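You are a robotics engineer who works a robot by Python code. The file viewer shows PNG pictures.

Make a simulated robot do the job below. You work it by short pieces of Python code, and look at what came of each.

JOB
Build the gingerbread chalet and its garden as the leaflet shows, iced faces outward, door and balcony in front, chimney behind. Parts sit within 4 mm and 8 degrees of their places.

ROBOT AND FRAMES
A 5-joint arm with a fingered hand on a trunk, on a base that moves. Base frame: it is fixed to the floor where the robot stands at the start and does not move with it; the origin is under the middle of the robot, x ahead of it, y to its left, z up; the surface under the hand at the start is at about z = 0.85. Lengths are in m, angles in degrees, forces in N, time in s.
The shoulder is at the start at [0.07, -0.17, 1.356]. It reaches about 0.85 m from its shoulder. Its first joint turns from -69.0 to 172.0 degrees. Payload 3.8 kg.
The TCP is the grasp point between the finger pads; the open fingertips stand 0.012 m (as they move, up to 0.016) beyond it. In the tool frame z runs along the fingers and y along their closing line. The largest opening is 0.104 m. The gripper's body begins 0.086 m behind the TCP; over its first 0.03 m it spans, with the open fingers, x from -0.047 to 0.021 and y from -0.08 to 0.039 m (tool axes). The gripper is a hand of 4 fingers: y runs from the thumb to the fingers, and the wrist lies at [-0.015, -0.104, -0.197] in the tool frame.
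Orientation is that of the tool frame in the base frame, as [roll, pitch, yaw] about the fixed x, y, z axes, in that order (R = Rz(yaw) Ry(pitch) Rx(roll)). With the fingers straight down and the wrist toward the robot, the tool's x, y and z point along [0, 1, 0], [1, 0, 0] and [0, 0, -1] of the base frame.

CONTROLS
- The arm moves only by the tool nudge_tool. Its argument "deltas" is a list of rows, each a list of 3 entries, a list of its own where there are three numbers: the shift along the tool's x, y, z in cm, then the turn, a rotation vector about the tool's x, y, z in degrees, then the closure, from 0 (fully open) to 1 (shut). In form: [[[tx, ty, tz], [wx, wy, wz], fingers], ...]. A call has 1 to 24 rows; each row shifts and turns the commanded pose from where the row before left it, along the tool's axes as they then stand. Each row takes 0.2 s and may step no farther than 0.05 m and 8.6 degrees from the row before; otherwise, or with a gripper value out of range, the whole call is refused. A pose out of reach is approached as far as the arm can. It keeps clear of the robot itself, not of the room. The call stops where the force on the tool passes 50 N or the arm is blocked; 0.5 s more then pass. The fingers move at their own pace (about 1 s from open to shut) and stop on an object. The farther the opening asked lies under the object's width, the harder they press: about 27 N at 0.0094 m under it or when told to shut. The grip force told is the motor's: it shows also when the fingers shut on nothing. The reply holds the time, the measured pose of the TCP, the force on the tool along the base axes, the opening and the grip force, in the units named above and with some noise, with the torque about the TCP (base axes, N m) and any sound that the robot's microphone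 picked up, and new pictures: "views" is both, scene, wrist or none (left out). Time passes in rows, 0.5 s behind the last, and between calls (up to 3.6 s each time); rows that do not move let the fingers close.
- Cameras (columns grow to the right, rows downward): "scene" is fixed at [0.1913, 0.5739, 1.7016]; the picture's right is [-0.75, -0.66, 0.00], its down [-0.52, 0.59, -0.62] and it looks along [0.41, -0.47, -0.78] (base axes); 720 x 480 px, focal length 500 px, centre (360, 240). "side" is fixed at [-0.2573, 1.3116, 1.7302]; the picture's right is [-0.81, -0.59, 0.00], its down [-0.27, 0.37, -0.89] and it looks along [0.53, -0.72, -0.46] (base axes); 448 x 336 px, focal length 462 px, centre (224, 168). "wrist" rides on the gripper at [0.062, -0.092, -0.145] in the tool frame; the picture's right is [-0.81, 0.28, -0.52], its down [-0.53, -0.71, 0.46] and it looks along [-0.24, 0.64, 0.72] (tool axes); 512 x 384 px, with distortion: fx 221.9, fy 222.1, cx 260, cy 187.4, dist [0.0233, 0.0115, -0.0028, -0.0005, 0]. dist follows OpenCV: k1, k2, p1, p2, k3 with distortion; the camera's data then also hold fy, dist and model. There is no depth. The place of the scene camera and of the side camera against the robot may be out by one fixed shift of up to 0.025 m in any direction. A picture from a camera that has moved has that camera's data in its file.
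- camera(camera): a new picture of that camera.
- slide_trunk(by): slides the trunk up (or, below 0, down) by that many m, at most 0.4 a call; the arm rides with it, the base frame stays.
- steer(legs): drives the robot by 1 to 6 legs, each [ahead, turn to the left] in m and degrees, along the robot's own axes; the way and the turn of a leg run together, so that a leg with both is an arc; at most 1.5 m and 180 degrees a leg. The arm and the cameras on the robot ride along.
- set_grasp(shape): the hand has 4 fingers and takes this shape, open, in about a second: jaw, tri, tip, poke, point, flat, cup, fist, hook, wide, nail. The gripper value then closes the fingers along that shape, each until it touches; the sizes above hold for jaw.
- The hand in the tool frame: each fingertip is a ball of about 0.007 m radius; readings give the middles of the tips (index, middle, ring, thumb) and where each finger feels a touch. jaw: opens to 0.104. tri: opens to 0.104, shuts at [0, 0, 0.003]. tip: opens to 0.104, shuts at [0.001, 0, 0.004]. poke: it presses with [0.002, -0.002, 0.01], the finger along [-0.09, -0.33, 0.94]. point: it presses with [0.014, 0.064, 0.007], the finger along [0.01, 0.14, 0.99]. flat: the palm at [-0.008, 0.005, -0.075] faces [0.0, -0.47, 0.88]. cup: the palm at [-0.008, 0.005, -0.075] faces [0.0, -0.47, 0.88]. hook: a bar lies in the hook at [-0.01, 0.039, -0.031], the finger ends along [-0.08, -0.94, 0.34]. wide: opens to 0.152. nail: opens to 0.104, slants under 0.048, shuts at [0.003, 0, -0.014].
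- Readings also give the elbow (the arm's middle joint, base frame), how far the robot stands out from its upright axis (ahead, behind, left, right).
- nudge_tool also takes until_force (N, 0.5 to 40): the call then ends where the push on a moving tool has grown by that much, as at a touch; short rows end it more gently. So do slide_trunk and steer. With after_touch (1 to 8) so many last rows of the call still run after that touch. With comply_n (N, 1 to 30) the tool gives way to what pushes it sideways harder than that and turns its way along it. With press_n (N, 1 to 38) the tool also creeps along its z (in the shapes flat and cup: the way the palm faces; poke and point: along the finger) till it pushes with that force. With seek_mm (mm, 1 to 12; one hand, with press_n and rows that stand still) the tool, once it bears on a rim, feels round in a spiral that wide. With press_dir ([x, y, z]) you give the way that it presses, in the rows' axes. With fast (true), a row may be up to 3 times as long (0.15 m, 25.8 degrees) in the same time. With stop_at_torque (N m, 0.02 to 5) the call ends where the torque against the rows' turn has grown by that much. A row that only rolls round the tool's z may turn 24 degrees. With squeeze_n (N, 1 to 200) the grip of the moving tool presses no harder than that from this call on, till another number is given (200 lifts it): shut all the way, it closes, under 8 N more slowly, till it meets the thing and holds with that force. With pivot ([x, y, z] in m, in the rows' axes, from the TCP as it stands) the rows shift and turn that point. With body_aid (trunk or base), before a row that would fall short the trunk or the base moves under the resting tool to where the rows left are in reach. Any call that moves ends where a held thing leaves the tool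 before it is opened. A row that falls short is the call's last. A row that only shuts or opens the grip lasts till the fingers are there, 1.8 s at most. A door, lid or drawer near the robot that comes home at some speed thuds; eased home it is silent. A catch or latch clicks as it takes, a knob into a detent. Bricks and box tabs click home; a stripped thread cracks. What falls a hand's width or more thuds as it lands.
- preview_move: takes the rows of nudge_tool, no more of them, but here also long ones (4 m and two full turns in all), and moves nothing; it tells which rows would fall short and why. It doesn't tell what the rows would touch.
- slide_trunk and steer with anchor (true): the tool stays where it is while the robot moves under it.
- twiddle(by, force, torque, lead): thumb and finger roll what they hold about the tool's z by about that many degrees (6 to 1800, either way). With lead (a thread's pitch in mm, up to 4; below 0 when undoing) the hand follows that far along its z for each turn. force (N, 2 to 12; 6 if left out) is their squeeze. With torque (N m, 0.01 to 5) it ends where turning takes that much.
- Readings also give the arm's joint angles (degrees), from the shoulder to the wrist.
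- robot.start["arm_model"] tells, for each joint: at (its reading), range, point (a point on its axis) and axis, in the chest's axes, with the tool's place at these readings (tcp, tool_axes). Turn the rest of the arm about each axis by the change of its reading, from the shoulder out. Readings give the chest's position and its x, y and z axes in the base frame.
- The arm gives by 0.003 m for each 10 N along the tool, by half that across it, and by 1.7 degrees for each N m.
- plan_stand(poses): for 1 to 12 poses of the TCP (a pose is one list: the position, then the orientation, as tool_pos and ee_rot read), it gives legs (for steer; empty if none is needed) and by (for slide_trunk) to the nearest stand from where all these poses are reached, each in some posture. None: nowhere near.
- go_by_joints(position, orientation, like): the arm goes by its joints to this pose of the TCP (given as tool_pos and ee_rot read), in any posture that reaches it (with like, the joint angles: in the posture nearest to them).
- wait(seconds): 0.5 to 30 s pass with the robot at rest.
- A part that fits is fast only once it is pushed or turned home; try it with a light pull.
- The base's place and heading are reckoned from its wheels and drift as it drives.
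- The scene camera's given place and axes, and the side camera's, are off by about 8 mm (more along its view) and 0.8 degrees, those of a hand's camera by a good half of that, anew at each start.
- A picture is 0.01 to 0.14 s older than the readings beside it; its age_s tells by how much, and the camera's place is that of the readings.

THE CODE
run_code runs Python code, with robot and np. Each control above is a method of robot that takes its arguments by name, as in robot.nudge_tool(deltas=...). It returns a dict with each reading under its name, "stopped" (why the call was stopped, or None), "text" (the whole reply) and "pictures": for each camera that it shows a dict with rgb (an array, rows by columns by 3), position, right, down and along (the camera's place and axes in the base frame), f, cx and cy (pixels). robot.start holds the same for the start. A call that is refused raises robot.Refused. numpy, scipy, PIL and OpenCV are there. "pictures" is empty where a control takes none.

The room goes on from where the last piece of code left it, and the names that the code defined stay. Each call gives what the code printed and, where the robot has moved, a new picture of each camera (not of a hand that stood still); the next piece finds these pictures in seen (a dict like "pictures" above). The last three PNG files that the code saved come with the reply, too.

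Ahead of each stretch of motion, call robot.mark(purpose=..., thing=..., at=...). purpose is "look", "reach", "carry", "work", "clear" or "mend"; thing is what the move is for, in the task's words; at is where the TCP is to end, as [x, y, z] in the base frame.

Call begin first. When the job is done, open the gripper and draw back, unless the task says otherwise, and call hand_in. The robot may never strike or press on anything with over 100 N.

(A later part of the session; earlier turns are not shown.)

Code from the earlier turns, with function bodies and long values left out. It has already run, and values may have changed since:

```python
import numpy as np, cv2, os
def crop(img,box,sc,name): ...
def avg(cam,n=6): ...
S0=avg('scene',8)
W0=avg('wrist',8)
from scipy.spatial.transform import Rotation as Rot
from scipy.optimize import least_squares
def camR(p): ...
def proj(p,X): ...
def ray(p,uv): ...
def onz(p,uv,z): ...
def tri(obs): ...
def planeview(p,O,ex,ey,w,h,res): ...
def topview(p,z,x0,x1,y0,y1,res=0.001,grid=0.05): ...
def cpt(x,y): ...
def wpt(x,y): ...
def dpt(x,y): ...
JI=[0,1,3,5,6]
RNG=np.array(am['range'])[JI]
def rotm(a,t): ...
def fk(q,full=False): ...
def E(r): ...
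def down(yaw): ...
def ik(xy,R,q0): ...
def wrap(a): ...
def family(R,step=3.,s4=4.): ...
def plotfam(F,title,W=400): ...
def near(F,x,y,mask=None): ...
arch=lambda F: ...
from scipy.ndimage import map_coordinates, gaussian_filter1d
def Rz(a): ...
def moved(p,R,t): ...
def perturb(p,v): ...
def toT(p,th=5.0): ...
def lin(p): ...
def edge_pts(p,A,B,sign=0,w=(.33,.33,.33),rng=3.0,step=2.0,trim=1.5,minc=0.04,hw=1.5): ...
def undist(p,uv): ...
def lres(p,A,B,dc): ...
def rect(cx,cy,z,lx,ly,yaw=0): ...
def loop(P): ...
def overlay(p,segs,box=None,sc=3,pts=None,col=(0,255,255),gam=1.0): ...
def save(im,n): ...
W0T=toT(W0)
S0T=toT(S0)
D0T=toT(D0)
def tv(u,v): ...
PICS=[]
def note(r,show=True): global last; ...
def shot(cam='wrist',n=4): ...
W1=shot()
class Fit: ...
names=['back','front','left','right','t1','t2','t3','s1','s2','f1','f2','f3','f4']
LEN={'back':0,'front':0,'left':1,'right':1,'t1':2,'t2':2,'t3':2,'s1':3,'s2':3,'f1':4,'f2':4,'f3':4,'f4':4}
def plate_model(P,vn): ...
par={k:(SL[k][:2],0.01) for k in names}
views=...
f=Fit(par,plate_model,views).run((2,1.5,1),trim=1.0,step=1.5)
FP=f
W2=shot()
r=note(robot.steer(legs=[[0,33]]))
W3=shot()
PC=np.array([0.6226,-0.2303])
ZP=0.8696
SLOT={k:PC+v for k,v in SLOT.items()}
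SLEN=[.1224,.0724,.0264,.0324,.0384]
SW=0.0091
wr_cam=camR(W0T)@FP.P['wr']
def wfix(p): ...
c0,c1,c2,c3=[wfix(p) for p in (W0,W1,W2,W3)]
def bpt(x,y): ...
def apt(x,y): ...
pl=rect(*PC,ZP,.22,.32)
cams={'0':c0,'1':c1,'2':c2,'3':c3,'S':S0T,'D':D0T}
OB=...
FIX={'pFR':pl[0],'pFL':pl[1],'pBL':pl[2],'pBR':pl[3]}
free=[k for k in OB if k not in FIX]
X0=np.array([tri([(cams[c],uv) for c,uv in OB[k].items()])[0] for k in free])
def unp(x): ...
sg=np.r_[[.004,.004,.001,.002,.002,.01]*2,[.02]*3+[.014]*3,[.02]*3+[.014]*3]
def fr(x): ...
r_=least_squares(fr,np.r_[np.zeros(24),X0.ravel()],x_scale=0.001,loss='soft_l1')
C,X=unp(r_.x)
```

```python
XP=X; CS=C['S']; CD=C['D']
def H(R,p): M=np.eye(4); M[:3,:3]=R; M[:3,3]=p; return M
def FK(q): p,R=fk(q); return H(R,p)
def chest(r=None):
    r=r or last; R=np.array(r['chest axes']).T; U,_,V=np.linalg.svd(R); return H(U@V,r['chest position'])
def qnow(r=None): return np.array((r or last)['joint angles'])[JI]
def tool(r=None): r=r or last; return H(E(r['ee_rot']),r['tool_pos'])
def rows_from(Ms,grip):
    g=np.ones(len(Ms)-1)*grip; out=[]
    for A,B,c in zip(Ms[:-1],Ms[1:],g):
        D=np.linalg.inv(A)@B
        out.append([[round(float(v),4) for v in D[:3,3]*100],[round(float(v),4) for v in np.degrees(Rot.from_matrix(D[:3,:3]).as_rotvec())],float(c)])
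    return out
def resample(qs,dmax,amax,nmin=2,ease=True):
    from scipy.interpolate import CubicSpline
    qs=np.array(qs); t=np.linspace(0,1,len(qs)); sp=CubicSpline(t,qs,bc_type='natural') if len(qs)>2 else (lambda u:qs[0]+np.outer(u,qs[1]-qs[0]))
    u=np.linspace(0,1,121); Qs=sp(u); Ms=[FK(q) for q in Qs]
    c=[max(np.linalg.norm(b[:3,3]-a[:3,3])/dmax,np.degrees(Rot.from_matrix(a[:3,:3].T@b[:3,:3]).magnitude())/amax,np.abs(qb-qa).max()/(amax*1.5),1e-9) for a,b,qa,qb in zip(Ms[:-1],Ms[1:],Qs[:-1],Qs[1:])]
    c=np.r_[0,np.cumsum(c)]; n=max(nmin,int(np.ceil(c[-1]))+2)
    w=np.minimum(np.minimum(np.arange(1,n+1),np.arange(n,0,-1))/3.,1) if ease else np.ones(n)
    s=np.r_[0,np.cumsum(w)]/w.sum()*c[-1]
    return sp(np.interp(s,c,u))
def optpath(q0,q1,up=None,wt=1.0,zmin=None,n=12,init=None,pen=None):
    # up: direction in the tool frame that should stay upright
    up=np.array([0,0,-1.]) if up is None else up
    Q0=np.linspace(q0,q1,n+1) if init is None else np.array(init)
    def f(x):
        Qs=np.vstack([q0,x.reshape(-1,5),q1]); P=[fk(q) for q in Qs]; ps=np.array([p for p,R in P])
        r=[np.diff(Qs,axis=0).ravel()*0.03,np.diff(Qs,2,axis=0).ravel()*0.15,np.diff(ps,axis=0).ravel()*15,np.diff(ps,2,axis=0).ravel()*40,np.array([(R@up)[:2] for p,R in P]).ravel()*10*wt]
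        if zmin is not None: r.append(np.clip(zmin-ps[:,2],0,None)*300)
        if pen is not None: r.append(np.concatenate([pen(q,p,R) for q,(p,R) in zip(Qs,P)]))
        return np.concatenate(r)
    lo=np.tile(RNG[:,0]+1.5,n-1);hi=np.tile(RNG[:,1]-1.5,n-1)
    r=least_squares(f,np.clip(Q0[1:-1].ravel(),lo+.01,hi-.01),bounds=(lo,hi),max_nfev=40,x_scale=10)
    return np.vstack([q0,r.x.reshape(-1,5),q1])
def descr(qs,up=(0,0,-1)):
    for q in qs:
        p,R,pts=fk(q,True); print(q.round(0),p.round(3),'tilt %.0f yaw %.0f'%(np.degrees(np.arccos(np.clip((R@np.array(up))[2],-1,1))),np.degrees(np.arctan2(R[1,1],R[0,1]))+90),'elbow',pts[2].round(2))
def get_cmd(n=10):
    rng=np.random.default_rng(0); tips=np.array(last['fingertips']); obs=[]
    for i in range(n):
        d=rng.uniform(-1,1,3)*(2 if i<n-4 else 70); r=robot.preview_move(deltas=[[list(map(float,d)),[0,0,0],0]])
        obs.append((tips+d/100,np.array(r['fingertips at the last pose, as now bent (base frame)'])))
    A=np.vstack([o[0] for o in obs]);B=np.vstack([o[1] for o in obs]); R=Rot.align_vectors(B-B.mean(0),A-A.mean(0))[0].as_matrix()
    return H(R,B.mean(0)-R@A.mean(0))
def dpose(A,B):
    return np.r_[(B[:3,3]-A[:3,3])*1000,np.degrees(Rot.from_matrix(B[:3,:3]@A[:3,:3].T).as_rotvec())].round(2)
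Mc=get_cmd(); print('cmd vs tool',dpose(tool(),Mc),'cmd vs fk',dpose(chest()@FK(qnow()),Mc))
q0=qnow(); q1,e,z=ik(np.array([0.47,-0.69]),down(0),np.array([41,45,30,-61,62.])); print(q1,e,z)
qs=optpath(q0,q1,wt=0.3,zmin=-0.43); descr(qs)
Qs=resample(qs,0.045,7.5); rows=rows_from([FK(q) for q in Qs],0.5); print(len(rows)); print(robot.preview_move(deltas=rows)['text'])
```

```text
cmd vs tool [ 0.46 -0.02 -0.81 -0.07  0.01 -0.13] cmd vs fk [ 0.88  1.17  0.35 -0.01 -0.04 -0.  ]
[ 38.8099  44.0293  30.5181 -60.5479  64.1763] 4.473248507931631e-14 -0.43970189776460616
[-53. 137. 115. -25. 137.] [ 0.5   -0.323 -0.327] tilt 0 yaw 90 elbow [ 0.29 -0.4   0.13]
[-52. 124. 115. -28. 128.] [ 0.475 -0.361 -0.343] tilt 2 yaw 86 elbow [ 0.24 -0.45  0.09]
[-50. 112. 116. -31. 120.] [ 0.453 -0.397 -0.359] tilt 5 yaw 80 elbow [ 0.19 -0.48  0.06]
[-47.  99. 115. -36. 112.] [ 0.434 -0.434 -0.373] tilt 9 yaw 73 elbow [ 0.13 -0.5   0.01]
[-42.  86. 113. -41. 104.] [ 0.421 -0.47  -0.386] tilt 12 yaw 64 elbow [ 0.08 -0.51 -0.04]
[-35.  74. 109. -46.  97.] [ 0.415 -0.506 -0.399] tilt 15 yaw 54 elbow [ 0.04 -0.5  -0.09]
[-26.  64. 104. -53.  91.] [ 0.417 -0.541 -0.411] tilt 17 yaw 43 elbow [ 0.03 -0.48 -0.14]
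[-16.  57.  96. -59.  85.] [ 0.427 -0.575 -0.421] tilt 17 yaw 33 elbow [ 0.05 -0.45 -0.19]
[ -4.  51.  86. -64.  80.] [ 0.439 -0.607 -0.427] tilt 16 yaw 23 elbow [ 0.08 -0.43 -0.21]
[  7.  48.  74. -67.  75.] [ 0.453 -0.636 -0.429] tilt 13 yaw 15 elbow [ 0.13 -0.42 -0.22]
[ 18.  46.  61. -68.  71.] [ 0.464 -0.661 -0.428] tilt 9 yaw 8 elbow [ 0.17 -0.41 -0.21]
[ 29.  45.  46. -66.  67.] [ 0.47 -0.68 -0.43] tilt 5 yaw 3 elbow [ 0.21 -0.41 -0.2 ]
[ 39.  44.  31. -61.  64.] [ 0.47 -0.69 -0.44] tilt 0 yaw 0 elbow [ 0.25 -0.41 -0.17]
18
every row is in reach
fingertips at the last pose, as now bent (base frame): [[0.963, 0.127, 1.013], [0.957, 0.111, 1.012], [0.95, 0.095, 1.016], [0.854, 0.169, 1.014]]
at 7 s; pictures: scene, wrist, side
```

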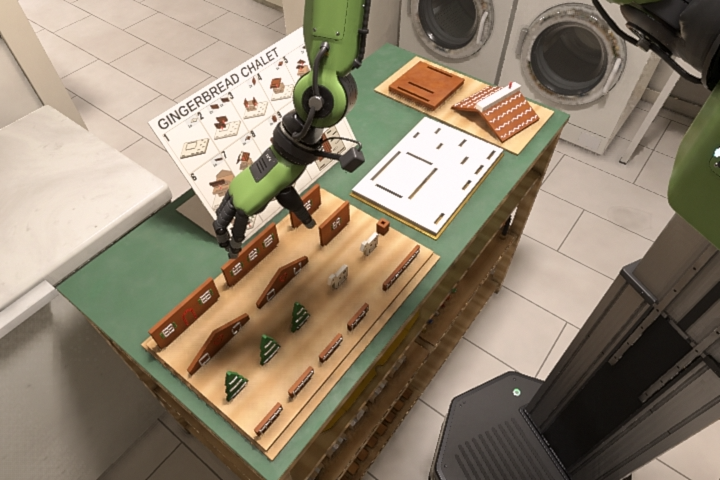

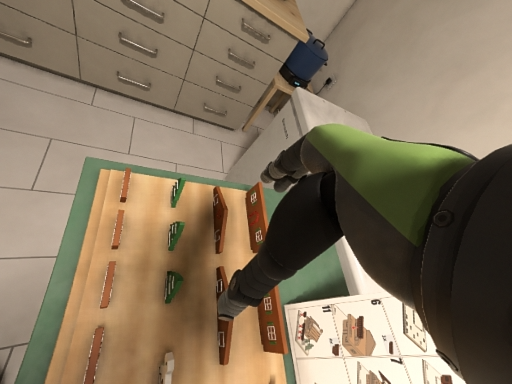

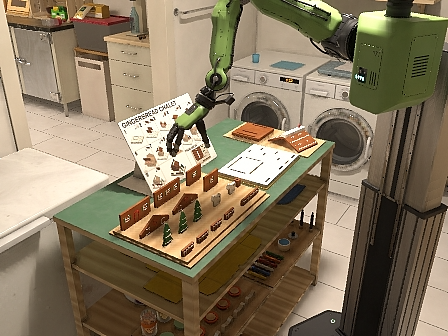

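```python
r=note(robot.steer(legs=[[0,26.9],[-0.062,0]])); print(r['chest axes'],r['stands out'])
W4=shot()
```

```text
9.9 | None | [0.388, 0.4532, 1.1289] | [179.9, 0.0, -177.2] | [-0.5, -0.6, -0.1] | 0.1036 | 0.0 | [-53.0, 137.1, 0.0, 114.6, 0.0, -24.7, 137.1] | [0.0876, -0.0609, 92.7] | [0.089, -0.0622, 1.456]
[[-0.049, 0.9988, -0.0004], [-0.9988, -0.049, 0.0002], [0.0002, 0.0004, 1.0]] [0.576, 0.272, 0.309, 0.476]
at 10 s; pictures: scene, wrist, side
```

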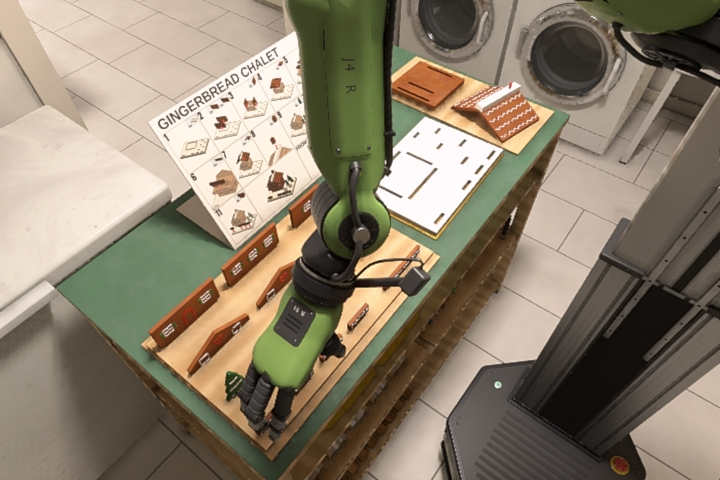

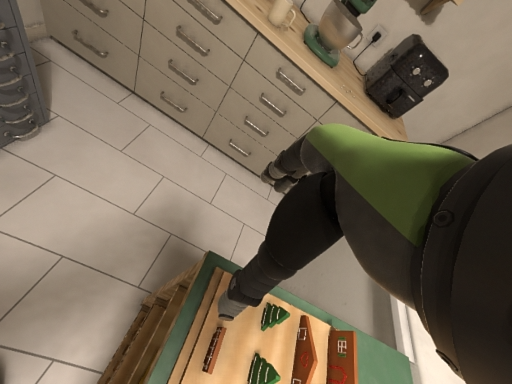

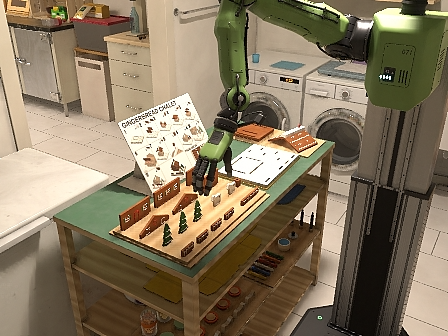

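```python
Q=np.array([-53.0,137.12,114.62,-24.6,137.11]); GRIP=0.0
TB=H(Rz(-5),[0.004,-0.002,0])   # base frame -> plate-aligned frame T, refined as we go
def chestT(r=None): return TB@chest(r)
def toB(p): return [round(float(v),3) for v in (np.linalg.inv(TB)@np.r_[p,1])[:3]]
def run_q(Qs,grip=None,show=True,**kw):
    global Q,GRIP
    Qs=np.array(Qs); g=GRIP if grip is None else grip
    gs=np.linspace(GRIP,g,len(Qs))[1:] if grip is not None else g
    rows=rows_from([FK(q) for q in Qs],gs)
    pv=robot.preview_move(deltas=rows)
    if 'every row is in reach' not in pv['text']: raise RuntimeError(pv['text'])
    r=note(robot.nudge_tool(deltas=rows,**kw),show); GRIP=g
    if r['stopped'] is None: Q=Qs[-1].copy()
    else: Q=qnow(); print('STOPPED',r['text'])
    if show: print('  joints-cmd',(qnow()-Q).round(2))
    return r
def solveT(pT,RT,q0,Ch=None):
    Ch=chestT() if Ch is None else Ch; M=np.linalg.inv(Ch)@H(RT,pT)
    q,e,z=ik(M[:3,3],M[:3,:3],q0); assert e<0.02,('no ik',e,q)
    return q,M[2,3]-z   # joints, trunk change needed
q1,dz=solveT([0.777,0.375,1.0],down(88.1),q1); print(q1,dz,fk(q1)[0])
qs=optpath(Q,q1,wt=0.3,zmin=-0.43); Qs=resample(qs,0.045,7.5); print(len(Qs))
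k=int(len(Qs)*0.5)
run_q(resample(Qs[:k+1],0.045,7.5),0.35); W5=shot()
run_q(resample(Qs[k:-3],0.045,7.5),0.62); W6=shot(); print(fk(Q)[0])
crop(W5['rgb'],(0,0,512,384),2.5,'a.png');crop(W6['rgb'],(0,0,512,384),3,'b.png')
```

```text
[ 35.2613  42.6194  35.1102 -62.377   66.7692] -0.002325828314012013 [ 0.4729 -0.6723 -0.4533]
19
12.3 | None | [0.6028, 0.3839, 1.0531] | [162.3, -1.6, 136.1] | [-0.7, 0.0, 0.6] | 0.069 | 0.0 | [-25.3, 64.4, 0.0, 105.5, 0.0, -55.7, 90.4] | [0.0876, -0.0608, 92.7] | [0.0891, -0.0625, 1.456]
  joints-cmd [-0.25  0.1   0.03 -0.04  0.11]
14.4 | None | [0.7237, 0.4423, 1.0277] | [173.6, -0.5, 98.2] | [-0.6, 0.2, -0.3] | 0.0383 | 0.1 | [23.3, 44.6, 0.0, 56.2, 0.0, -69.0, 70.3] | [0.0876, -0.0608, 92.7] | [0.0891, -0.0624, 1.456]
  joints-cmd [ 0.18 -0.09 -0.34  0.19  0.1 ]
[ 0.4731 -0.6598 -0.4259]
at 14 s; pictures: scene, wrist, side, a.png, b.png
```

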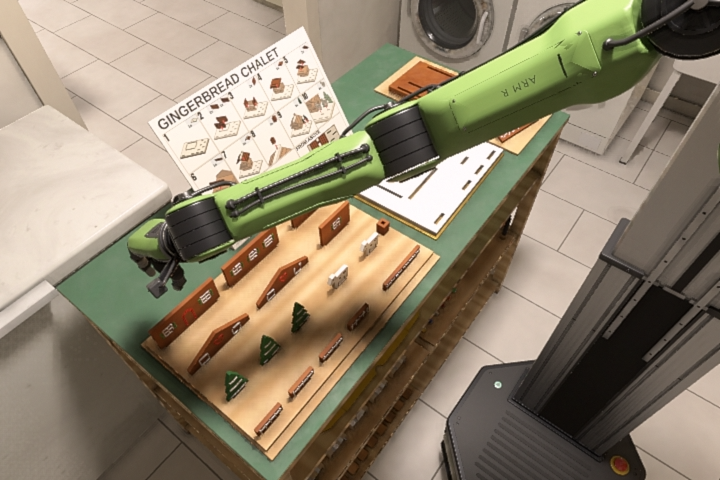

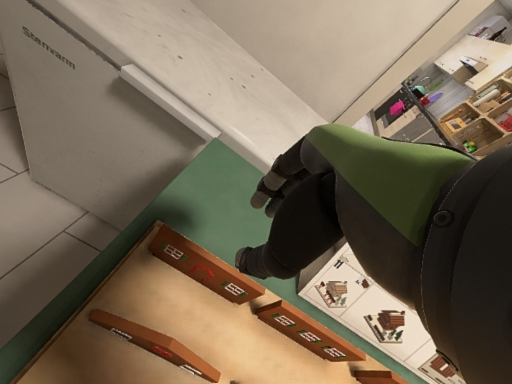

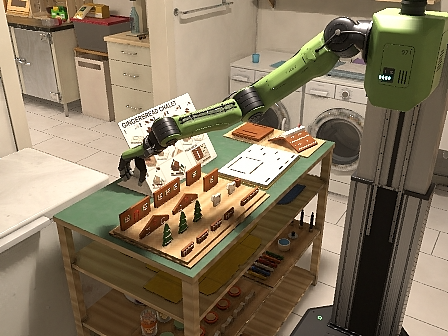

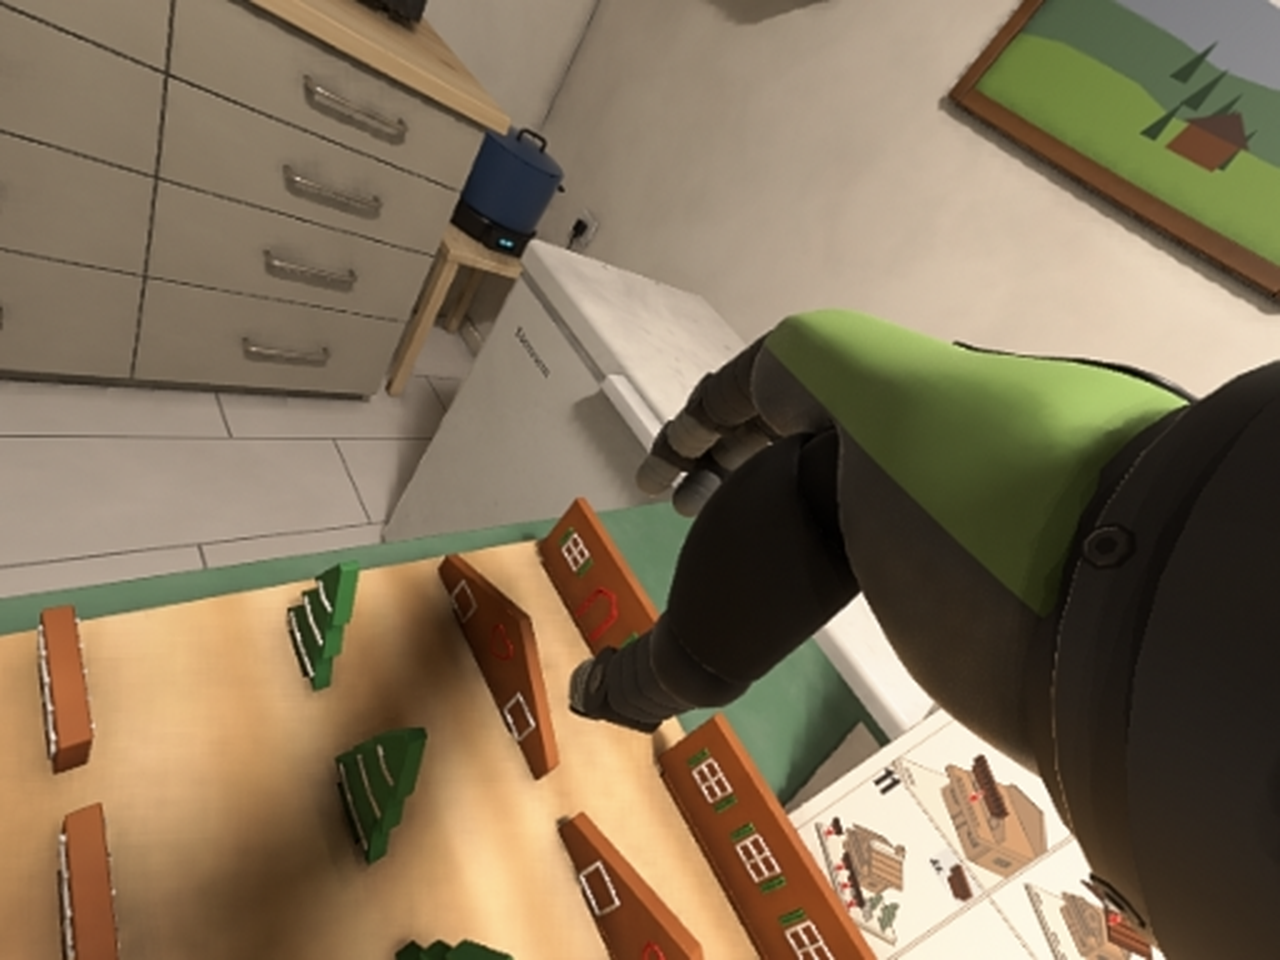

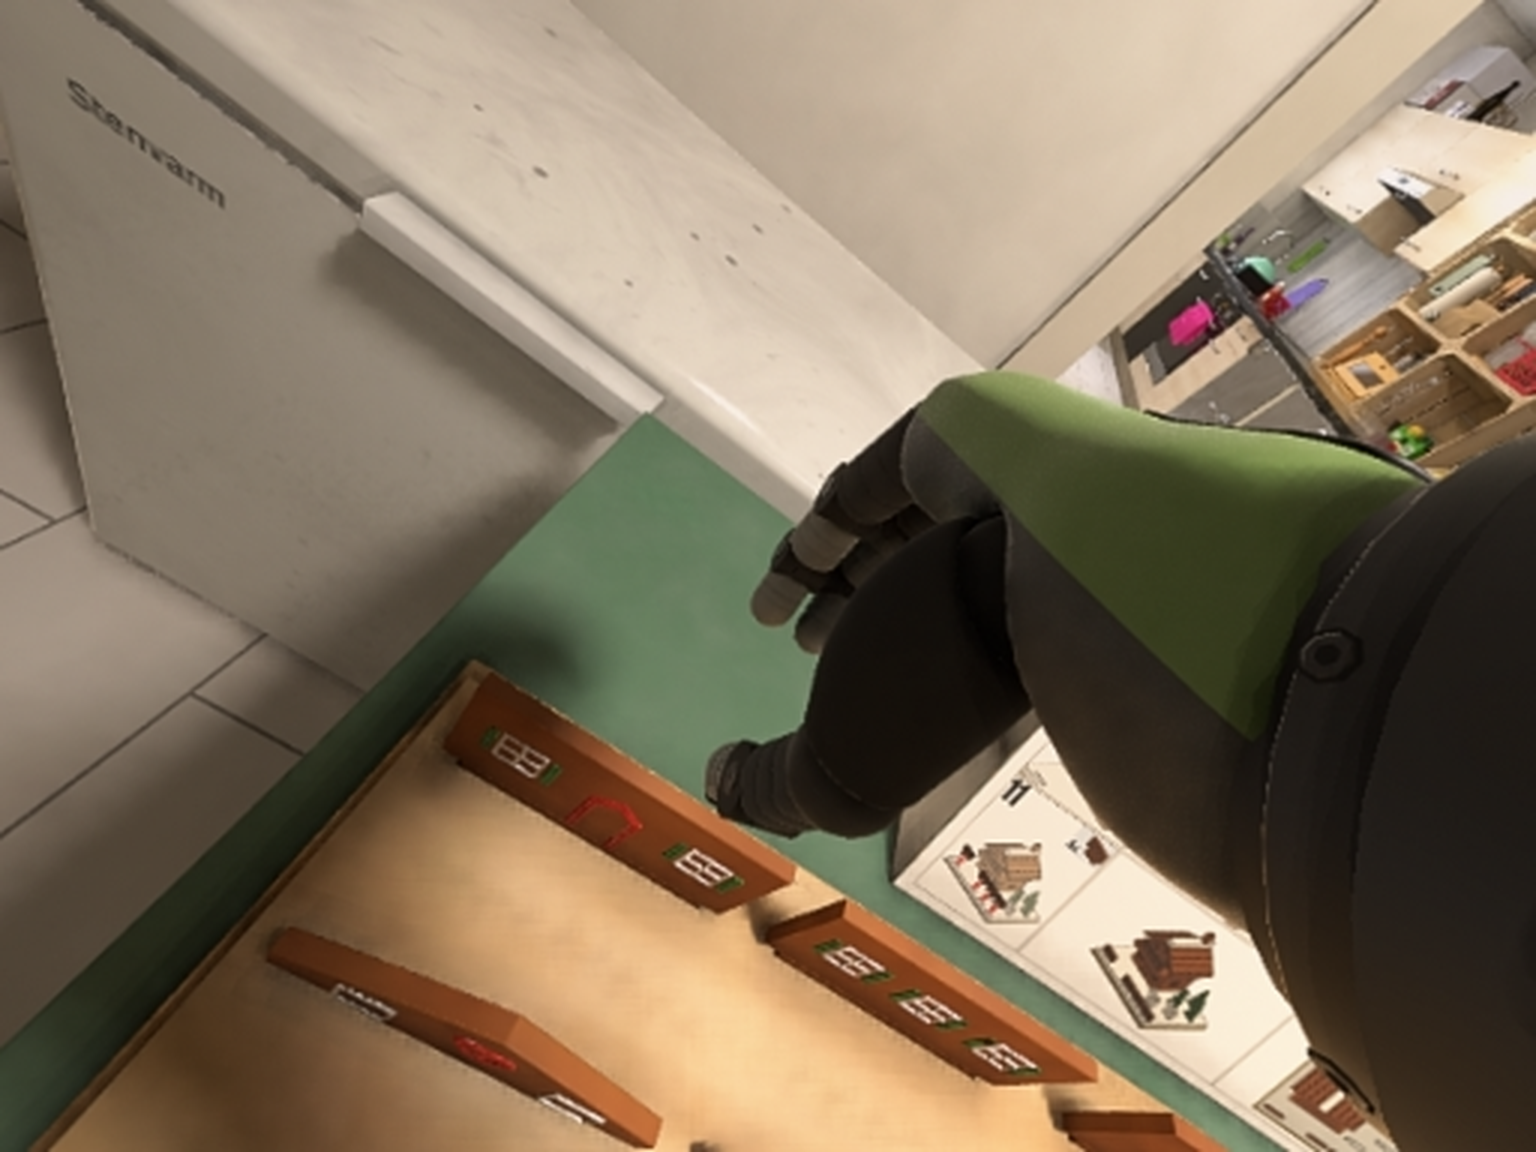

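```python
from scipy import ndimage
for gm in (1.0,1.5,2.2):
    for p in (W0,W1): p['_lin']=(p['rgb']/255.)**gm
    par2=dict(par); par2.update({k:(SLOT[k],0.001) for k in names})
    ff=Fit(par2,plate_model,views).run((1.5,),trim=1.0,step=1.5); print(gm,ff.P['bias_wrist'],ff.P['w'],ff.P['len'],np.std(ff.vres(ff.P,'W0')))
for p in (W0,W1): del p['_lin']
# nominal hand-eye from the pictures
for p in PICS:
    if p['cam']=='wrist':
        M=np.linalg.inv(tool(p['rd']))@H(camR(p).T,p['position']); M2=np.linalg.inv(chest(p['rd'])@FK(qnow(p['rd'])))@H(camR(p).T,p['position'])
        print(M[:3,3],M[:3,2],M2[:3,3],M2[:3,2],dpose(tool(p['rd']),chest(p['rd'])@FK(qnow(p['rd']))))
crop(W6['rgb'],(130,200,400,384),5.5,'a.png'); crop(W5['rgb'],(0,180,300,384),5,'b.png')
```

```text
1.0 [0.185] [0.0091] [0.1226 0.0723 0.0264 0.0322 0.0384] 0.06503062195672812
1.5 [0.1334] [0.0092] [0.1227 0.0725 0.0265 0.0323 0.0385] 0.061508745759807186
2.2 [0.0638] [0.0093] [0.1227 0.0726 0.0265 0.0324 0.0385] 0.06064548477595186
[ 0.0616 -0.0889 -0.147 ] [-0.2424  0.6448  0.7249] [ 0.0617 -0.0908 -0.1466] [-0.2435  0.6448  0.7245] [ 1.85  0.19  0.29  0.1  -0.   -0.01]
[ 0.0623 -0.0923 -0.1461] [-0.2421  0.6448  0.725 ] [ 0.0622 -0.0929 -0.1462] [-0.2433  0.6448  0.7246] [ 0.62  0.36 -0.22  0.11  0.   -0.01]
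[ 0.0622 -0.0908 -0.1473] [-0.2452  0.6422  0.7262] [ 0.0628 -0.0912 -0.1477] [-0.2431  0.6429  0.7263] [ 0.67 -0.56 -0.39 -0.03 -0.01 -0.16]
[ 0.062  -0.0908 -0.1452] [-0.2455  0.6432  0.7252] [ 0.062  -0.0899 -0.1462] [-0.2443  0.6448  0.7243] [-0.41 -1.19 -1.16 -0.06  0.05 -0.13]
[ 0.0632 -0.091  -0.1454] [-0.2437  0.6435  0.7256] [ 0.0629 -0.0913 -0.1453] [-0.2425  0.6442  0.7254] [-0.14  0.18  0.06 -0.04 -0.06 -0.04]
[ 0.062  -0.0913 -0.1464] [-0.2418  0.6439  0.7259] [ 0.0628 -0.0917 -0.1461] [-0.2423  0.6446  0.7251] [ 0.63 -0.31  0.19 -0.04  0.06  0.03]
[ 0.0632 -0.0914 -0.1447] [-0.2441  0.6442  0.7248] [ 0.0625 -0.0925 -0.1436] [-0.2442  0.6432  0.7257] [ 1.02  0.79  1.39  0.04 -0.08 -0.02]
at 14 s; pictures: a.png, b.png
```

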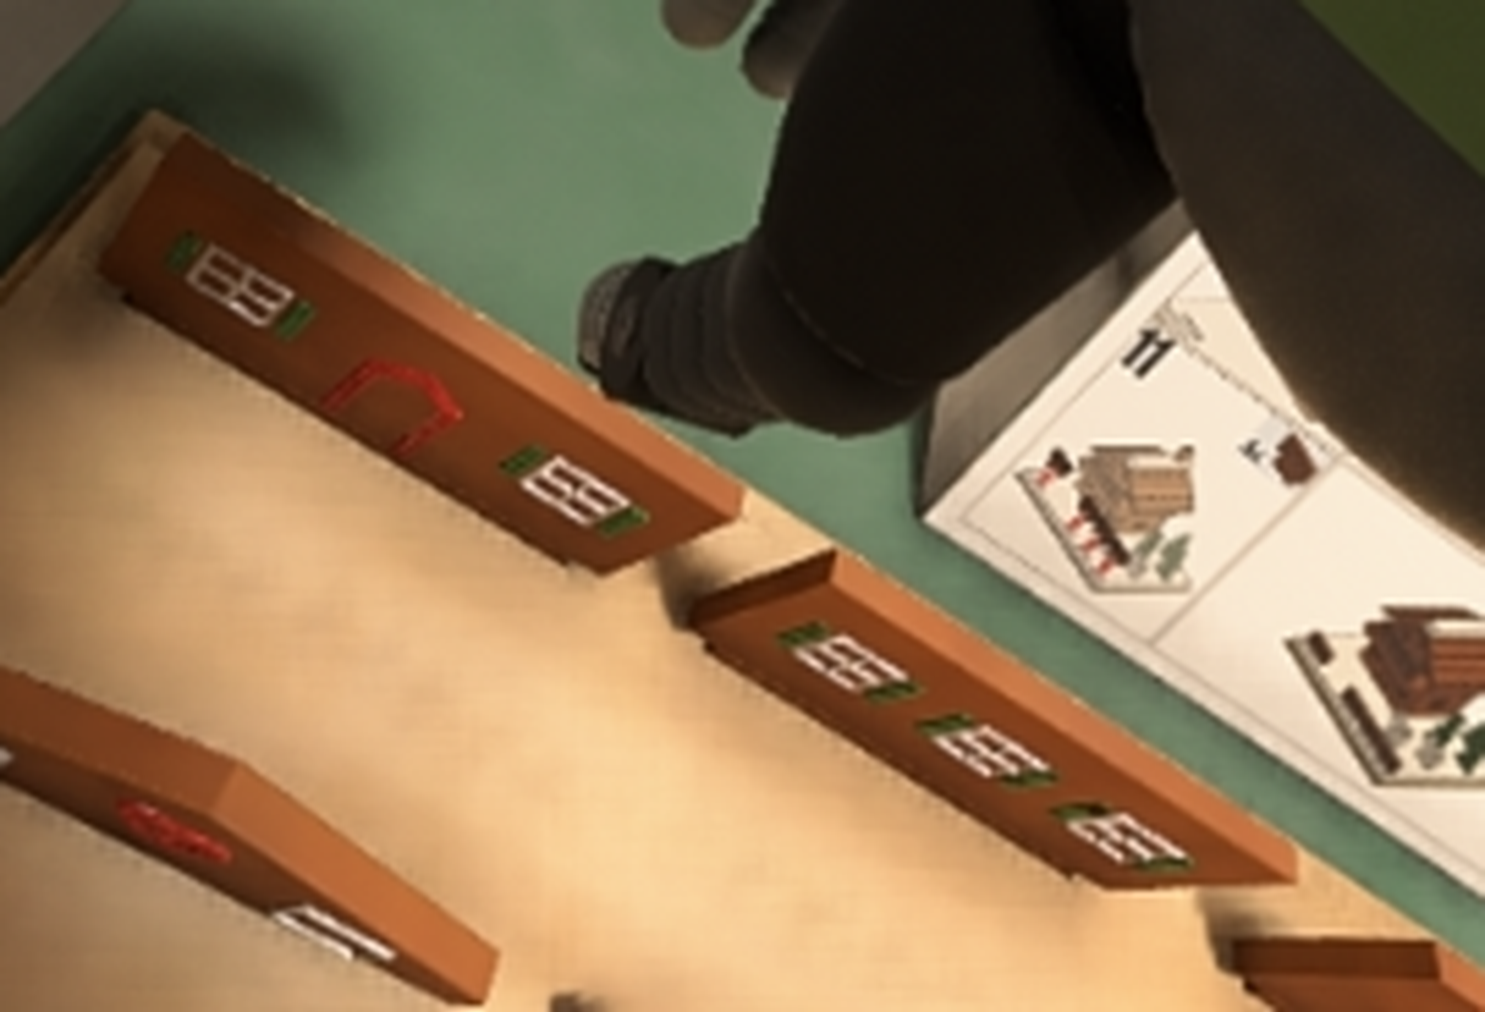

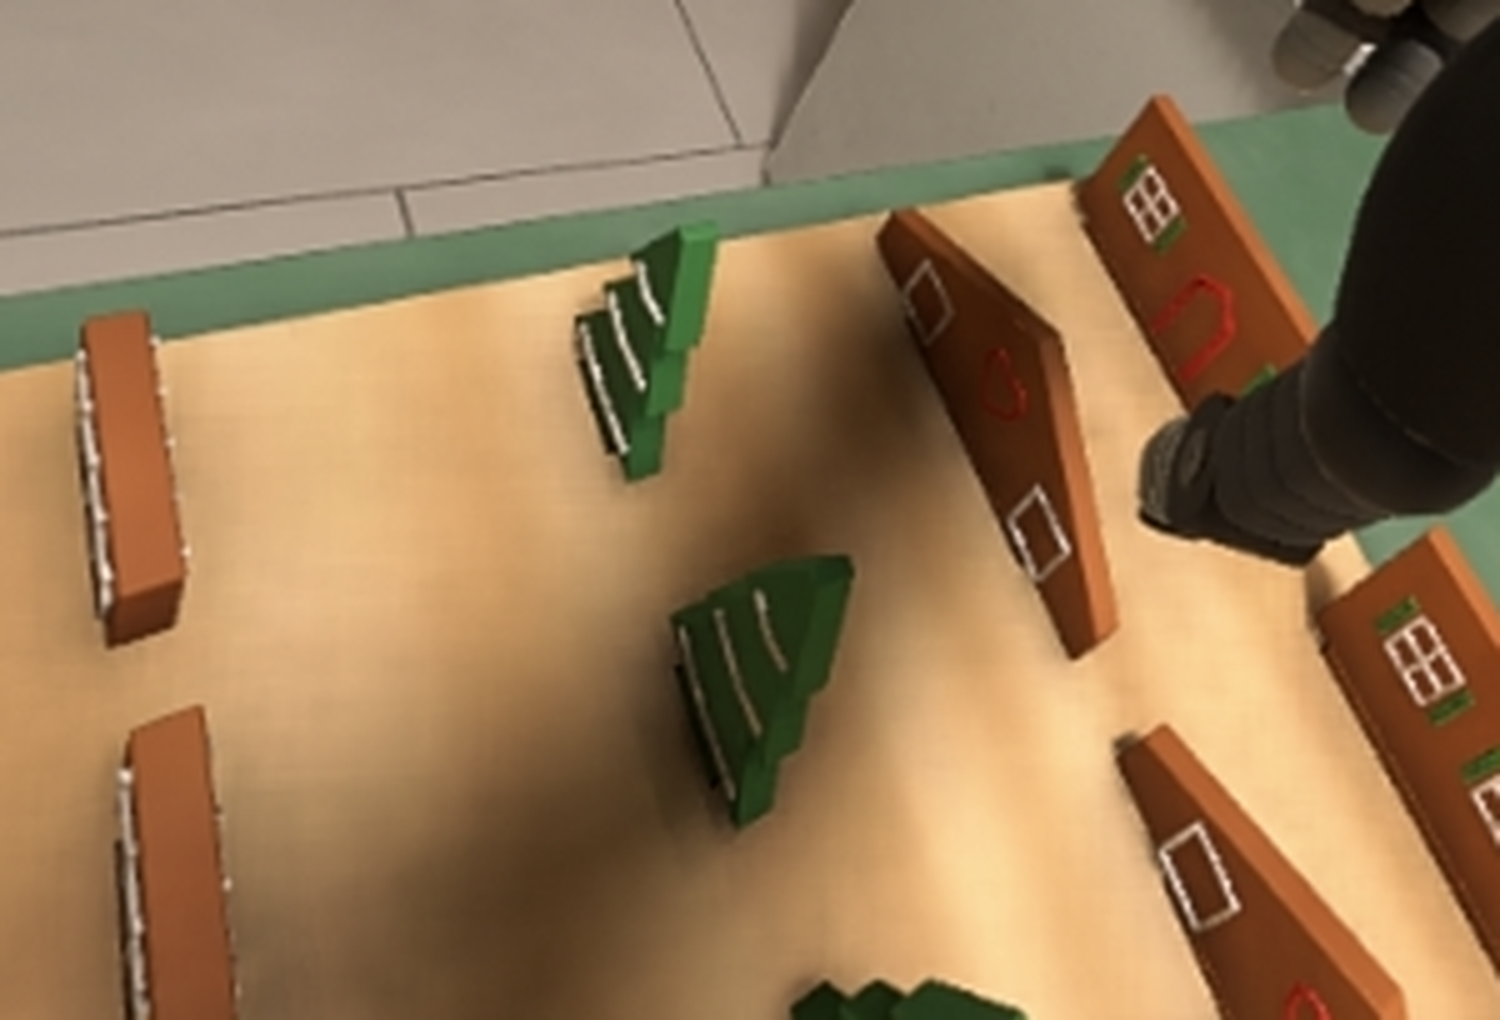

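```python
HE0=H(np.array([[-0.8094,0.2763,-0.5182],[-0.5342,-0.7127,0.4546],[-0.2437,0.6448,0.7245]]).T,[0.0624,-0.0912,-0.1461]); U,_,V=np.linalg.svd(HE0[:3,:3]); HE0[:3,:3]=U@V
def rv(v):
    t=np.sqrt(v@v); return np.eye(3) if t<1e-12 else rotm(v/t,t)
def Hv(v): return H(rv(np.asarray(v[3:6],float)),v[:3])
def Hs(v,c=(0,0)):
    R=rotm([0,0,1],v[2]); c=np.r_[c,0]; return H(R,np.r_[v[:2],0]+c-R@c)
def setpose(p,M):
    q={k:p[k] for k in('f','cx','cy','fy','dist','rgb','cam') if k in p}; q['position']=M[:3,3]; q['right'],q['down'],q['along']=M[:3,:3].T; return q
def poseof(p): return H(camR(p).T,p['position'])
def meanpose(Ms,w=None):
    w=np.ones(len(Ms)) if w is None else np.array(w,float)
    return H(Rot.from_matrix([M[:3,:3] for M in Ms]).mean(w).as_matrix(),w@np.array([M[:3,3] for M in Ms])/w.sum())
def tool_of(p): return meanpose([tool(p['rd']),chest(p['rd'])@FK(qnow(p['rd'])),poseof(p)@np.linalg.inv(HE0)])
def handmask(p):
    im=p['rgb'].astype(float); m=np.zeros(im.shape[:2],np.uint8)
    poly=np.array([(512,140),(470,152),(430,140),(380,134),(345,121),(315,122),(300,135),(298,160),(310,175),(335,200),(342,235),(365,270),(390,293),(415,310),(425,335),(445,370),(460,384),(512,384)])
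    cv2.fillPoly(m,[poly],1)
    mx=im.max(2); mn=im.min(2); dark=((mx<62)&(mx-mn<17))|((mx<140)&(mx-mn<0.28*mx)&(im[...,0]>=im[...,1]-2))
    reg=np.zeros_like(m); c=setpose(p,HE); tips=np.array(p['rd']['fingertips']); uv=proj(c,tips)
    for u in uv[:3]: cv2.line(reg,tuple(u.astype(int)),(310,150),1,44)
    cv2.line(reg,tuple(uv[3].astype(int)),(280,250),1,52); cv2.line(reg,(280,250),(320,190),1,75)
    d=ndimage.binary_opening(dark&(reg>0),iterations=1); m|=ndimage.binary_fill_holes(d).astype(np.uint8)
    for u in uv: cv2.circle(m,tuple(u.astype(int)),9,1,-1)
    return ndimage.binary_dilation(m>0,iterations=3)
HE=HE0.copy()
def prep(p):
    if '_L' not in p:
        p['_L']=[np.ascontiguousarray((p['rgb'][...,i]/255.)**2.2) for i in range(3)]
        p['_mask']=handmask(p) if p.get('cam')=='wrist' else np.zeros(p['rgb'].shape[:2],bool)
class Solid:
    # convex polygon (y,z) extruded along x from x0 to x1
    def __init__(s,poly,x0,x1,M,skip=(),name='',use=True):
        poly=np.asarray(poly,float); n=len(poly); s.n=n
        V=np.r_[np.c_[np.full(n,x0),poly],np.c_[np.full(n,x1),poly]]; s.V=V@M[:3,:3].T+M[:3,3]; s.skip=skip; s.name=name; s.use=use; s.poly=poly; s.M=M
        i=np.arange(n); j=(i+1)%n; s.Ed=np.r_[np.c_[i,j],np.c_[i+n,j+n],np.c_[i,i+n]]
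    def planes(s):
        n=s.n; d=np.roll(s.poly,-1,0)-s.poly; N=np.c_[np.zeros(n),d[:,1],-d[:,0]]; N/=np.linalg.norm(N,axis=1,keepdims=True)
        if N[0,1:]@(s.poly.mean(0)-s.poly[0])>0: N=-N
        N=np.r_[N,[[-1,0,0],[1,0,0]]]@s.M[:3,:3].T; D=np.r_[(N[:n]*s.V[:n]).sum(1),N[n]@s.V[0],N[n+1]@s.V[n]]; return N,D
    def faces(s):
        n=s.n;i=np.arange(n); return np.r_[np.c_[i,np.full(n,n)],np.c_[i,np.full(n,n+1)],np.c_[i,(i-1)%n]]
class Lines:
    def __init__(s,segs,name='',sign=0):
        s.V=np.array(segs,float).reshape(-1,3); s.Ed=np.arange(len(s.V)).reshape(-1,2); s.name=name; s.use=True; s.skip=(); s.sign=sign
def box2(L,z0,z1,y0=0): return [(y0-L/2,z0),(y0+L/2,z0),(y0+L/2,z1),(y0-L/2,z1)]
def occluded(C,X,sol,me,marg=0.0):
    occ=np.zeros(len(X),bool); d=X-C
    for o,(N,D) in sol:
        mg=-2e-4 if o is me else marg
        den=d@N.T; num=(D+mg)-N@C; t=num/np.where(np.abs(den)<1e-12,1e-12,den)
        t0=np.where(den<0,t,-9).max(1); t1=np.where(den>0,t,9).min(1)
        occ|=(t0<t1)&(t1>0)&(t0<1-0.001/np.linalg.norm(d,axis=1))
    return occ
def seg_list(objs): 
    return np.concatenate([o.V[o.Ed] for o in objs])
def find_edges(pic,c,objs,rng,step=2.0,trim=1.5,minc=0.06,hw=1.5,crease=True,sep=2.2):
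    prep(pic); C=c['position']; Rm=camR(c); H_,W_=pic['rgb'].shape[:2]
    sol=[(o,o.planes()) for o in objs if isinstance(o,Solid)]; base=0; S=[]
    for o in objs:
        if isinstance(o,Solid): N,D=o.planes(); fr=(N@C-D)>0; nf=fr[o.faces()].sum(1)
        else: nf=np.ones(len(o.Ed))
        for e,(i,j) in enumerate(o.Ed):
            if nf[e]==0: continue
            A,B=o.V[i],o.V[j]; ts=np.linspace(0,1,41); X=A+ts[:,None]*(B-A); cc=(X-C)@Rm.T
            ok=(cc[:,2]>0.03)&(np.abs(cc[:,0])<1.4*cc[:,2])&(np.abs(cc[:,1])<1.1*cc[:,2])
            if ok.sum()<2: continue
            ts=ts[ok]; P=proj(c,X[ok]); cum=np.r_[0,np.cumsum(np.linalg.norm(np.diff(P,axis=0),axis=1))]
            if cum[-1]<2*trim+.3: continue
            n=max(2,int((cum[-1]-2*trim)/step)+1); t=np.interp(np.linspace(trim,cum[-1]-trim,n),cum,ts); X=A+t[:,None]*(B-A)
            P=proj(c,X); d=proj(c,X+1e-4*(B-A))-P; d/=np.linalg.norm(d,axis=1,keepdims=True)
            ok=(P[:,0]>3)&(P[:,0]<W_-3)&(P[:,1]>3)&(P[:,1]<H_-3)&~occluded(C,X,sol,o,-1e-4)
            if not ok.any(): continue
            P=P[ok];d=d[ok]; ok=~pic['_mask'][P[:,1].astype(int),P[:,0].astype(int)]
            use=o.use and e not in o.skip and (crease or nf[e]==1)
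            S.append(np.c_[P[ok],d[ok],np.full(ok.sum(),base+e),np.full(ok.sum(),use),np.full(ok.sum(),getattr(o,'sign',0))])
        base+=len(o.Ed)
    if not S: return np.zeros(0,int),np.zeros((0,2)),np.zeros((0,2))
    S=np.vstack(S); vis=S[:,:2].copy()
    from scipy.spatial import cKDTree
    keep=S[:,5]>0
    if sep>0:
        for a,b in cKDTree(S[:,:2]).query_pairs(sep):
            if S[a,4]!=S[b,4] and abs(S[a,2:4]@S[b,2:4])>0.9: keep[a]=keep[b]=False
    S=S[keep]; P=S[:,:2]; d=S[:,2:4]; N=np.c_[d[:,1],-d[:,0]]; s=np.arange(-rng-hw-1,rng+hw+1.01,0.25)
    if len(S)==0: return np.zeros(0,int),np.zeros((0,2)),vis
    pr=np.zeros((len(S),len(s),3))
    for k in(-.7,0,.7):
        xy=P[:,None,:]+s[None,:,None]*N[:,None,:]+k*d[:,None,:]-.5
        for ch in range(3): pr[...,ch]+=map_coordinates(pic['_L'][ch],[xy[...,1],xy[...,0]],order=1,mode='nearest')/3
    g1=gaussian_filter1d(pr**(1/2.2),2.0,axis=1,order=1); mag=np.linalg.norm(g1,axis=2)*8
    mag=np.where((S[:,6:7]*g1.sum(2))<0,0,mag)
    gl=gaussian_filter1d(pr,2.0,axis=1,order=1)
    pk=(mag>=np.roll(mag,1,1))&(mag>=np.roll(mag,-1,1))&(np.abs(s)<=rng)
    sc=np.where(pk,mag*np.exp(-.5*(s/rng)**2),0); j=sc.argmax(1); I=np.arange(len(S)); ok=(sc[I,j]>0)&(mag[I,j]>minc)
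    u=gl[I,j]; u=u/(np.linalg.norm(u,axis=1,keepdims=True)+1e-12); g=(gl*u[:,None,:]).sum(2); s0=s[j]
    for _ in range(2):
        w=np.clip(g-0.25*g[I,j][:,None],0,None)*np.clip((hw+.125-np.abs(s[None]-s0[:,None]))*4,0,1); s0=(w*s).sum(1)/(w.sum(1)+1e-12)
    return S[ok,4].astype(int),(P+N*s0[:,None])[ok],vis
class Fit2(Fit):
    def measure(s,rng=2.0,**kw):
        s.M={}; s.vis={}
        for vn,(pic,cf,wt) in s.views.items():
            c=cf(s.P); ids,pts,vis=find_edges(pic,c,s.model(s.P,vn),rng,**kw); cnt=np.bincount(ids,minlength=1)[ids] if len(ids) else np.zeros(0)
            s.M[vn]=(ids,pts,undist(c,pts),None,np.minimum(1,np.sqrt(8/np.maximum(cnt,1)))); s.vis[vn]=vis
    def vres(s,P,vn):
        pic,cf,wt=s.views[vn]; ids,pts,dc,_,ww=s.M[vn]
        if len(ids)==0: return np.zeros(0)
        c=cf(P); Rm=np.array([c['right'],c['down'],c['along']]); Sg=(seg_list(s.model(P,vn))-c['position'])@Rm.T
        n=np.cross(Sg[:,0],Sg[:,1]); n/=np.hypot(n[:,0],n[:,1])[:,None]+1e-12
        return (dc*n[ids]).sum(1)/dc[:,2]*c['f']
    def solve(s,c=0.3,iters=3):
        x=np.concatenate([(s.P[k]-s.P0[k])/s.S[k] for k in s.P0])
        def f(x):
            P=s.un(x); return np.concatenate([s.vres(P,vn) for vn in s.views]),(s.extra(P) if s.extra else np.zeros(0))
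        w0=np.concatenate([s.M[vn][4]/s.views[vn][2] for vn in s.views])
        for it in range(iters):
            r,e=f(x); Js=[f(x+1e-3*d) for d in np.eye(len(x))]; J=np.array([(a-r)*1e3 for a,b in Js]).T; Je=np.array([(b-e)*1e3 for a,b in Js]).T.reshape(len(e),len(x)); dx=np.zeros(len(x))
            for k in range(12):
                w=w0**2/(1+((r+J@dx)/c)**2)**(1 if k<4 else 1.5); A=J.T@(J*w[:,None])+Je.T@Je+np.eye(len(x)); dx=-np.linalg.solve(A,J.T@(w*r)+Je.T@e+x)
            x=x+dx
            if np.abs(J@dx).max(initial=0)<0.15: break
        s.P=s.un(x); s.cov=np.linalg.inv(A); Z=s.un(np.sqrt(np.diag(s.cov))); s.sd={k:Z[k]-s.P0[k] for k in Z}
    def show(s,vn,box=None,sc=3,pts=True,gam=0.8):
        pic=s.views[vn][0]; im=overlay(s.views[vn][1](s.P),[],box,sc,gam=gam); b=np.array(box[:2] if box else (0,0))
        _,_,vis=find_edges(pic,s.views[vn][1](s.P),s.model(s.P,vn),1,step=1,trim=0.2)
        for q in vis: cv2.circle(im,tuple((((q-b)*sc-.5)*16).astype(int)),10,(0,255,255),-1,cv2.LINE_AA,4)
        if pts:
            r=s.vres(s.P,vn)
            for q,e in zip(s.M[vn][1],r): cv2.circle(im,tuple((((q-b)*sc-.5)*16).astype(int)),18,(0,0,255) if abs(e)<.4 else (255,0,255),-1,cv2.LINE_AA,4)
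        return im
def slot_lines(k,near=True):
    l=SLEN[LEN[k]]; Q_=rect(*SLOT[k],ZP,*((l,SW) if LEN[k]==1 else (SW,l))); return loop(Q_)
SW=0.0094; SLEN=[.1226,.0725,.0265,.0324,.0385]
PLATE=[Lines([s_ for k in names for s_ in slot_lines(k)],'slots',1),Lines(loop(rect(*PC,ZP,.22,.32)),'plate',-1)]
def Hp(x,y,z,yaw=0,ty=0,tx=0): return H(rotm([0,0,1],yaw)@rotm([0,1,0],ty)@rotm([1,0,0],tx),[x,y,z])
def gable_poly(g): return [(-g[0]/2,0),(g[0]/2,0),(g[0]/2,g[1]),(0,g[2]),(-g[0]/2,g[1])]
TP={'fw':(0.777,0.375),'bw':(0.770,0.210),'sw1':(0.7655,0.0505),'sw2':(0.6855,0.053),'g1':(0.697,0.379),'g2':(0.690,0.2116),'fe1':(.533,.428),'fe2':(.531,.35),'fe3':(.528,.272),'fe4':(.526,.194),'rail':(.521,.052)}
def tray_objs(P):
    t=P['t'][0]; z=P['zb'][0]; ty=P['tyaw'][0]; o=[]
    for k in TP:
        v=P[k]; M=Hp(v[0],v[1],z,ty+v[2],v[3])
        poly={'fw':lambda:box2(P['wl'][0],0,P['wl'][2]),'bw':lambda:box2(P['wl'][0],0,P['wl'][2]),'sw':lambda:box2(P['wl'][1],0,P['wl'][2]),'g1':lambda:gable_poly(P['gb']),'g2':lambda:gable_poly(P['gb']),'fe':lambda:box2(P['fe'][0],0,P['fe'][1]),'ra':lambda:box2(P['fe'][2],0,P['fe'][3])}[k[:2]]()
        n=len(poly); o.append(Solid(poly,-t/2,t/2,M,skip=(0,n),name=k))
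    return o
_cache={}
def big_model(P,vn):
    if _cache.get('P') is not P: _cache['P']=P; _cache['o']=tray_objs(P)
    return _cache['o']+(PLATE if vn in('W0','W1','W2','S') else [])
WV={'W0':(W0,'A'),'W1':(W1,'A'),'W2':(W2,'B'),'W3':(W3,'C'),'W4':(W4,'D'),'W5':(W5,'D'),'W6':(W6,'D')}
for vn,(p,_) in WV.items(): p['tool']=tool_of(p)
S0['cam']='scene'; TB0=H(Rz(-5),[0,0,0]); ZOFF=0
def wcam(vn):
    p,st=WV[vn]
    return lambda P:setpose(p,H(np.eye(3),[0,0,P['dz'][0]])@Hs(P['st'+st],(0.6,0))@TB0@p['tool']@Hv(P['n'+vn])@HE0@Hv(P['he']))
wr_c=wr_cam
par={k:([*v,0,0],[.005,.005,.008,.02]) for k,v in TP.items()}
par.update(t=(.008,.002),zb=(.870,.004),tyaw=(np.radians(-1.9),.02),wl=([.14,.09,.06],.004),gb=([.14,.012,.052],.006),fe=([.056,.02,.13,.02],.006),he=(np.r_[0,0,0,wr_c],[.004]*3+[.008]*3),dz=(0,.01),sc=(np.zeros(6),[.01]*3+[.01]*3),
  stA=([0,0,0],[.01,.01,.02]),stB=([.005,-.003,.002],[.01,.01,.02]),stC=([.01,-.003,.002],[.01,.01,.02]),stD=([.01,-.003,.002],[.01,.01,.02]))
par.update({'n'+vn:(np.zeros(6),[5e-4]*3+[8e-4]*3) for vn in WV})
views={vn:(WV[vn][0],wcam(vn),0.2) for vn in WV}; CSM=poseof(CS)
views['S']=(S0,lambda P:setpose(S0,CSM@Hv(P['sc'])),0.3)
fb=Fit2(par,big_model,views); fb.measure(3)
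save(np.vstack([np.hstack([fb.show(v,None,1.6,False) for v in r_]) for r_ in (('W2','W3'),('W5','W6'))]),'a.png')
save(np.hstack([np.where(p['_mask'][...,None],p['rgb']//2+100,p['rgb']).astype(np.uint8) for p in (W3,W5,W6)]),'b.png')
```

```text
at 14 s; pictures: a.png, b.png
```

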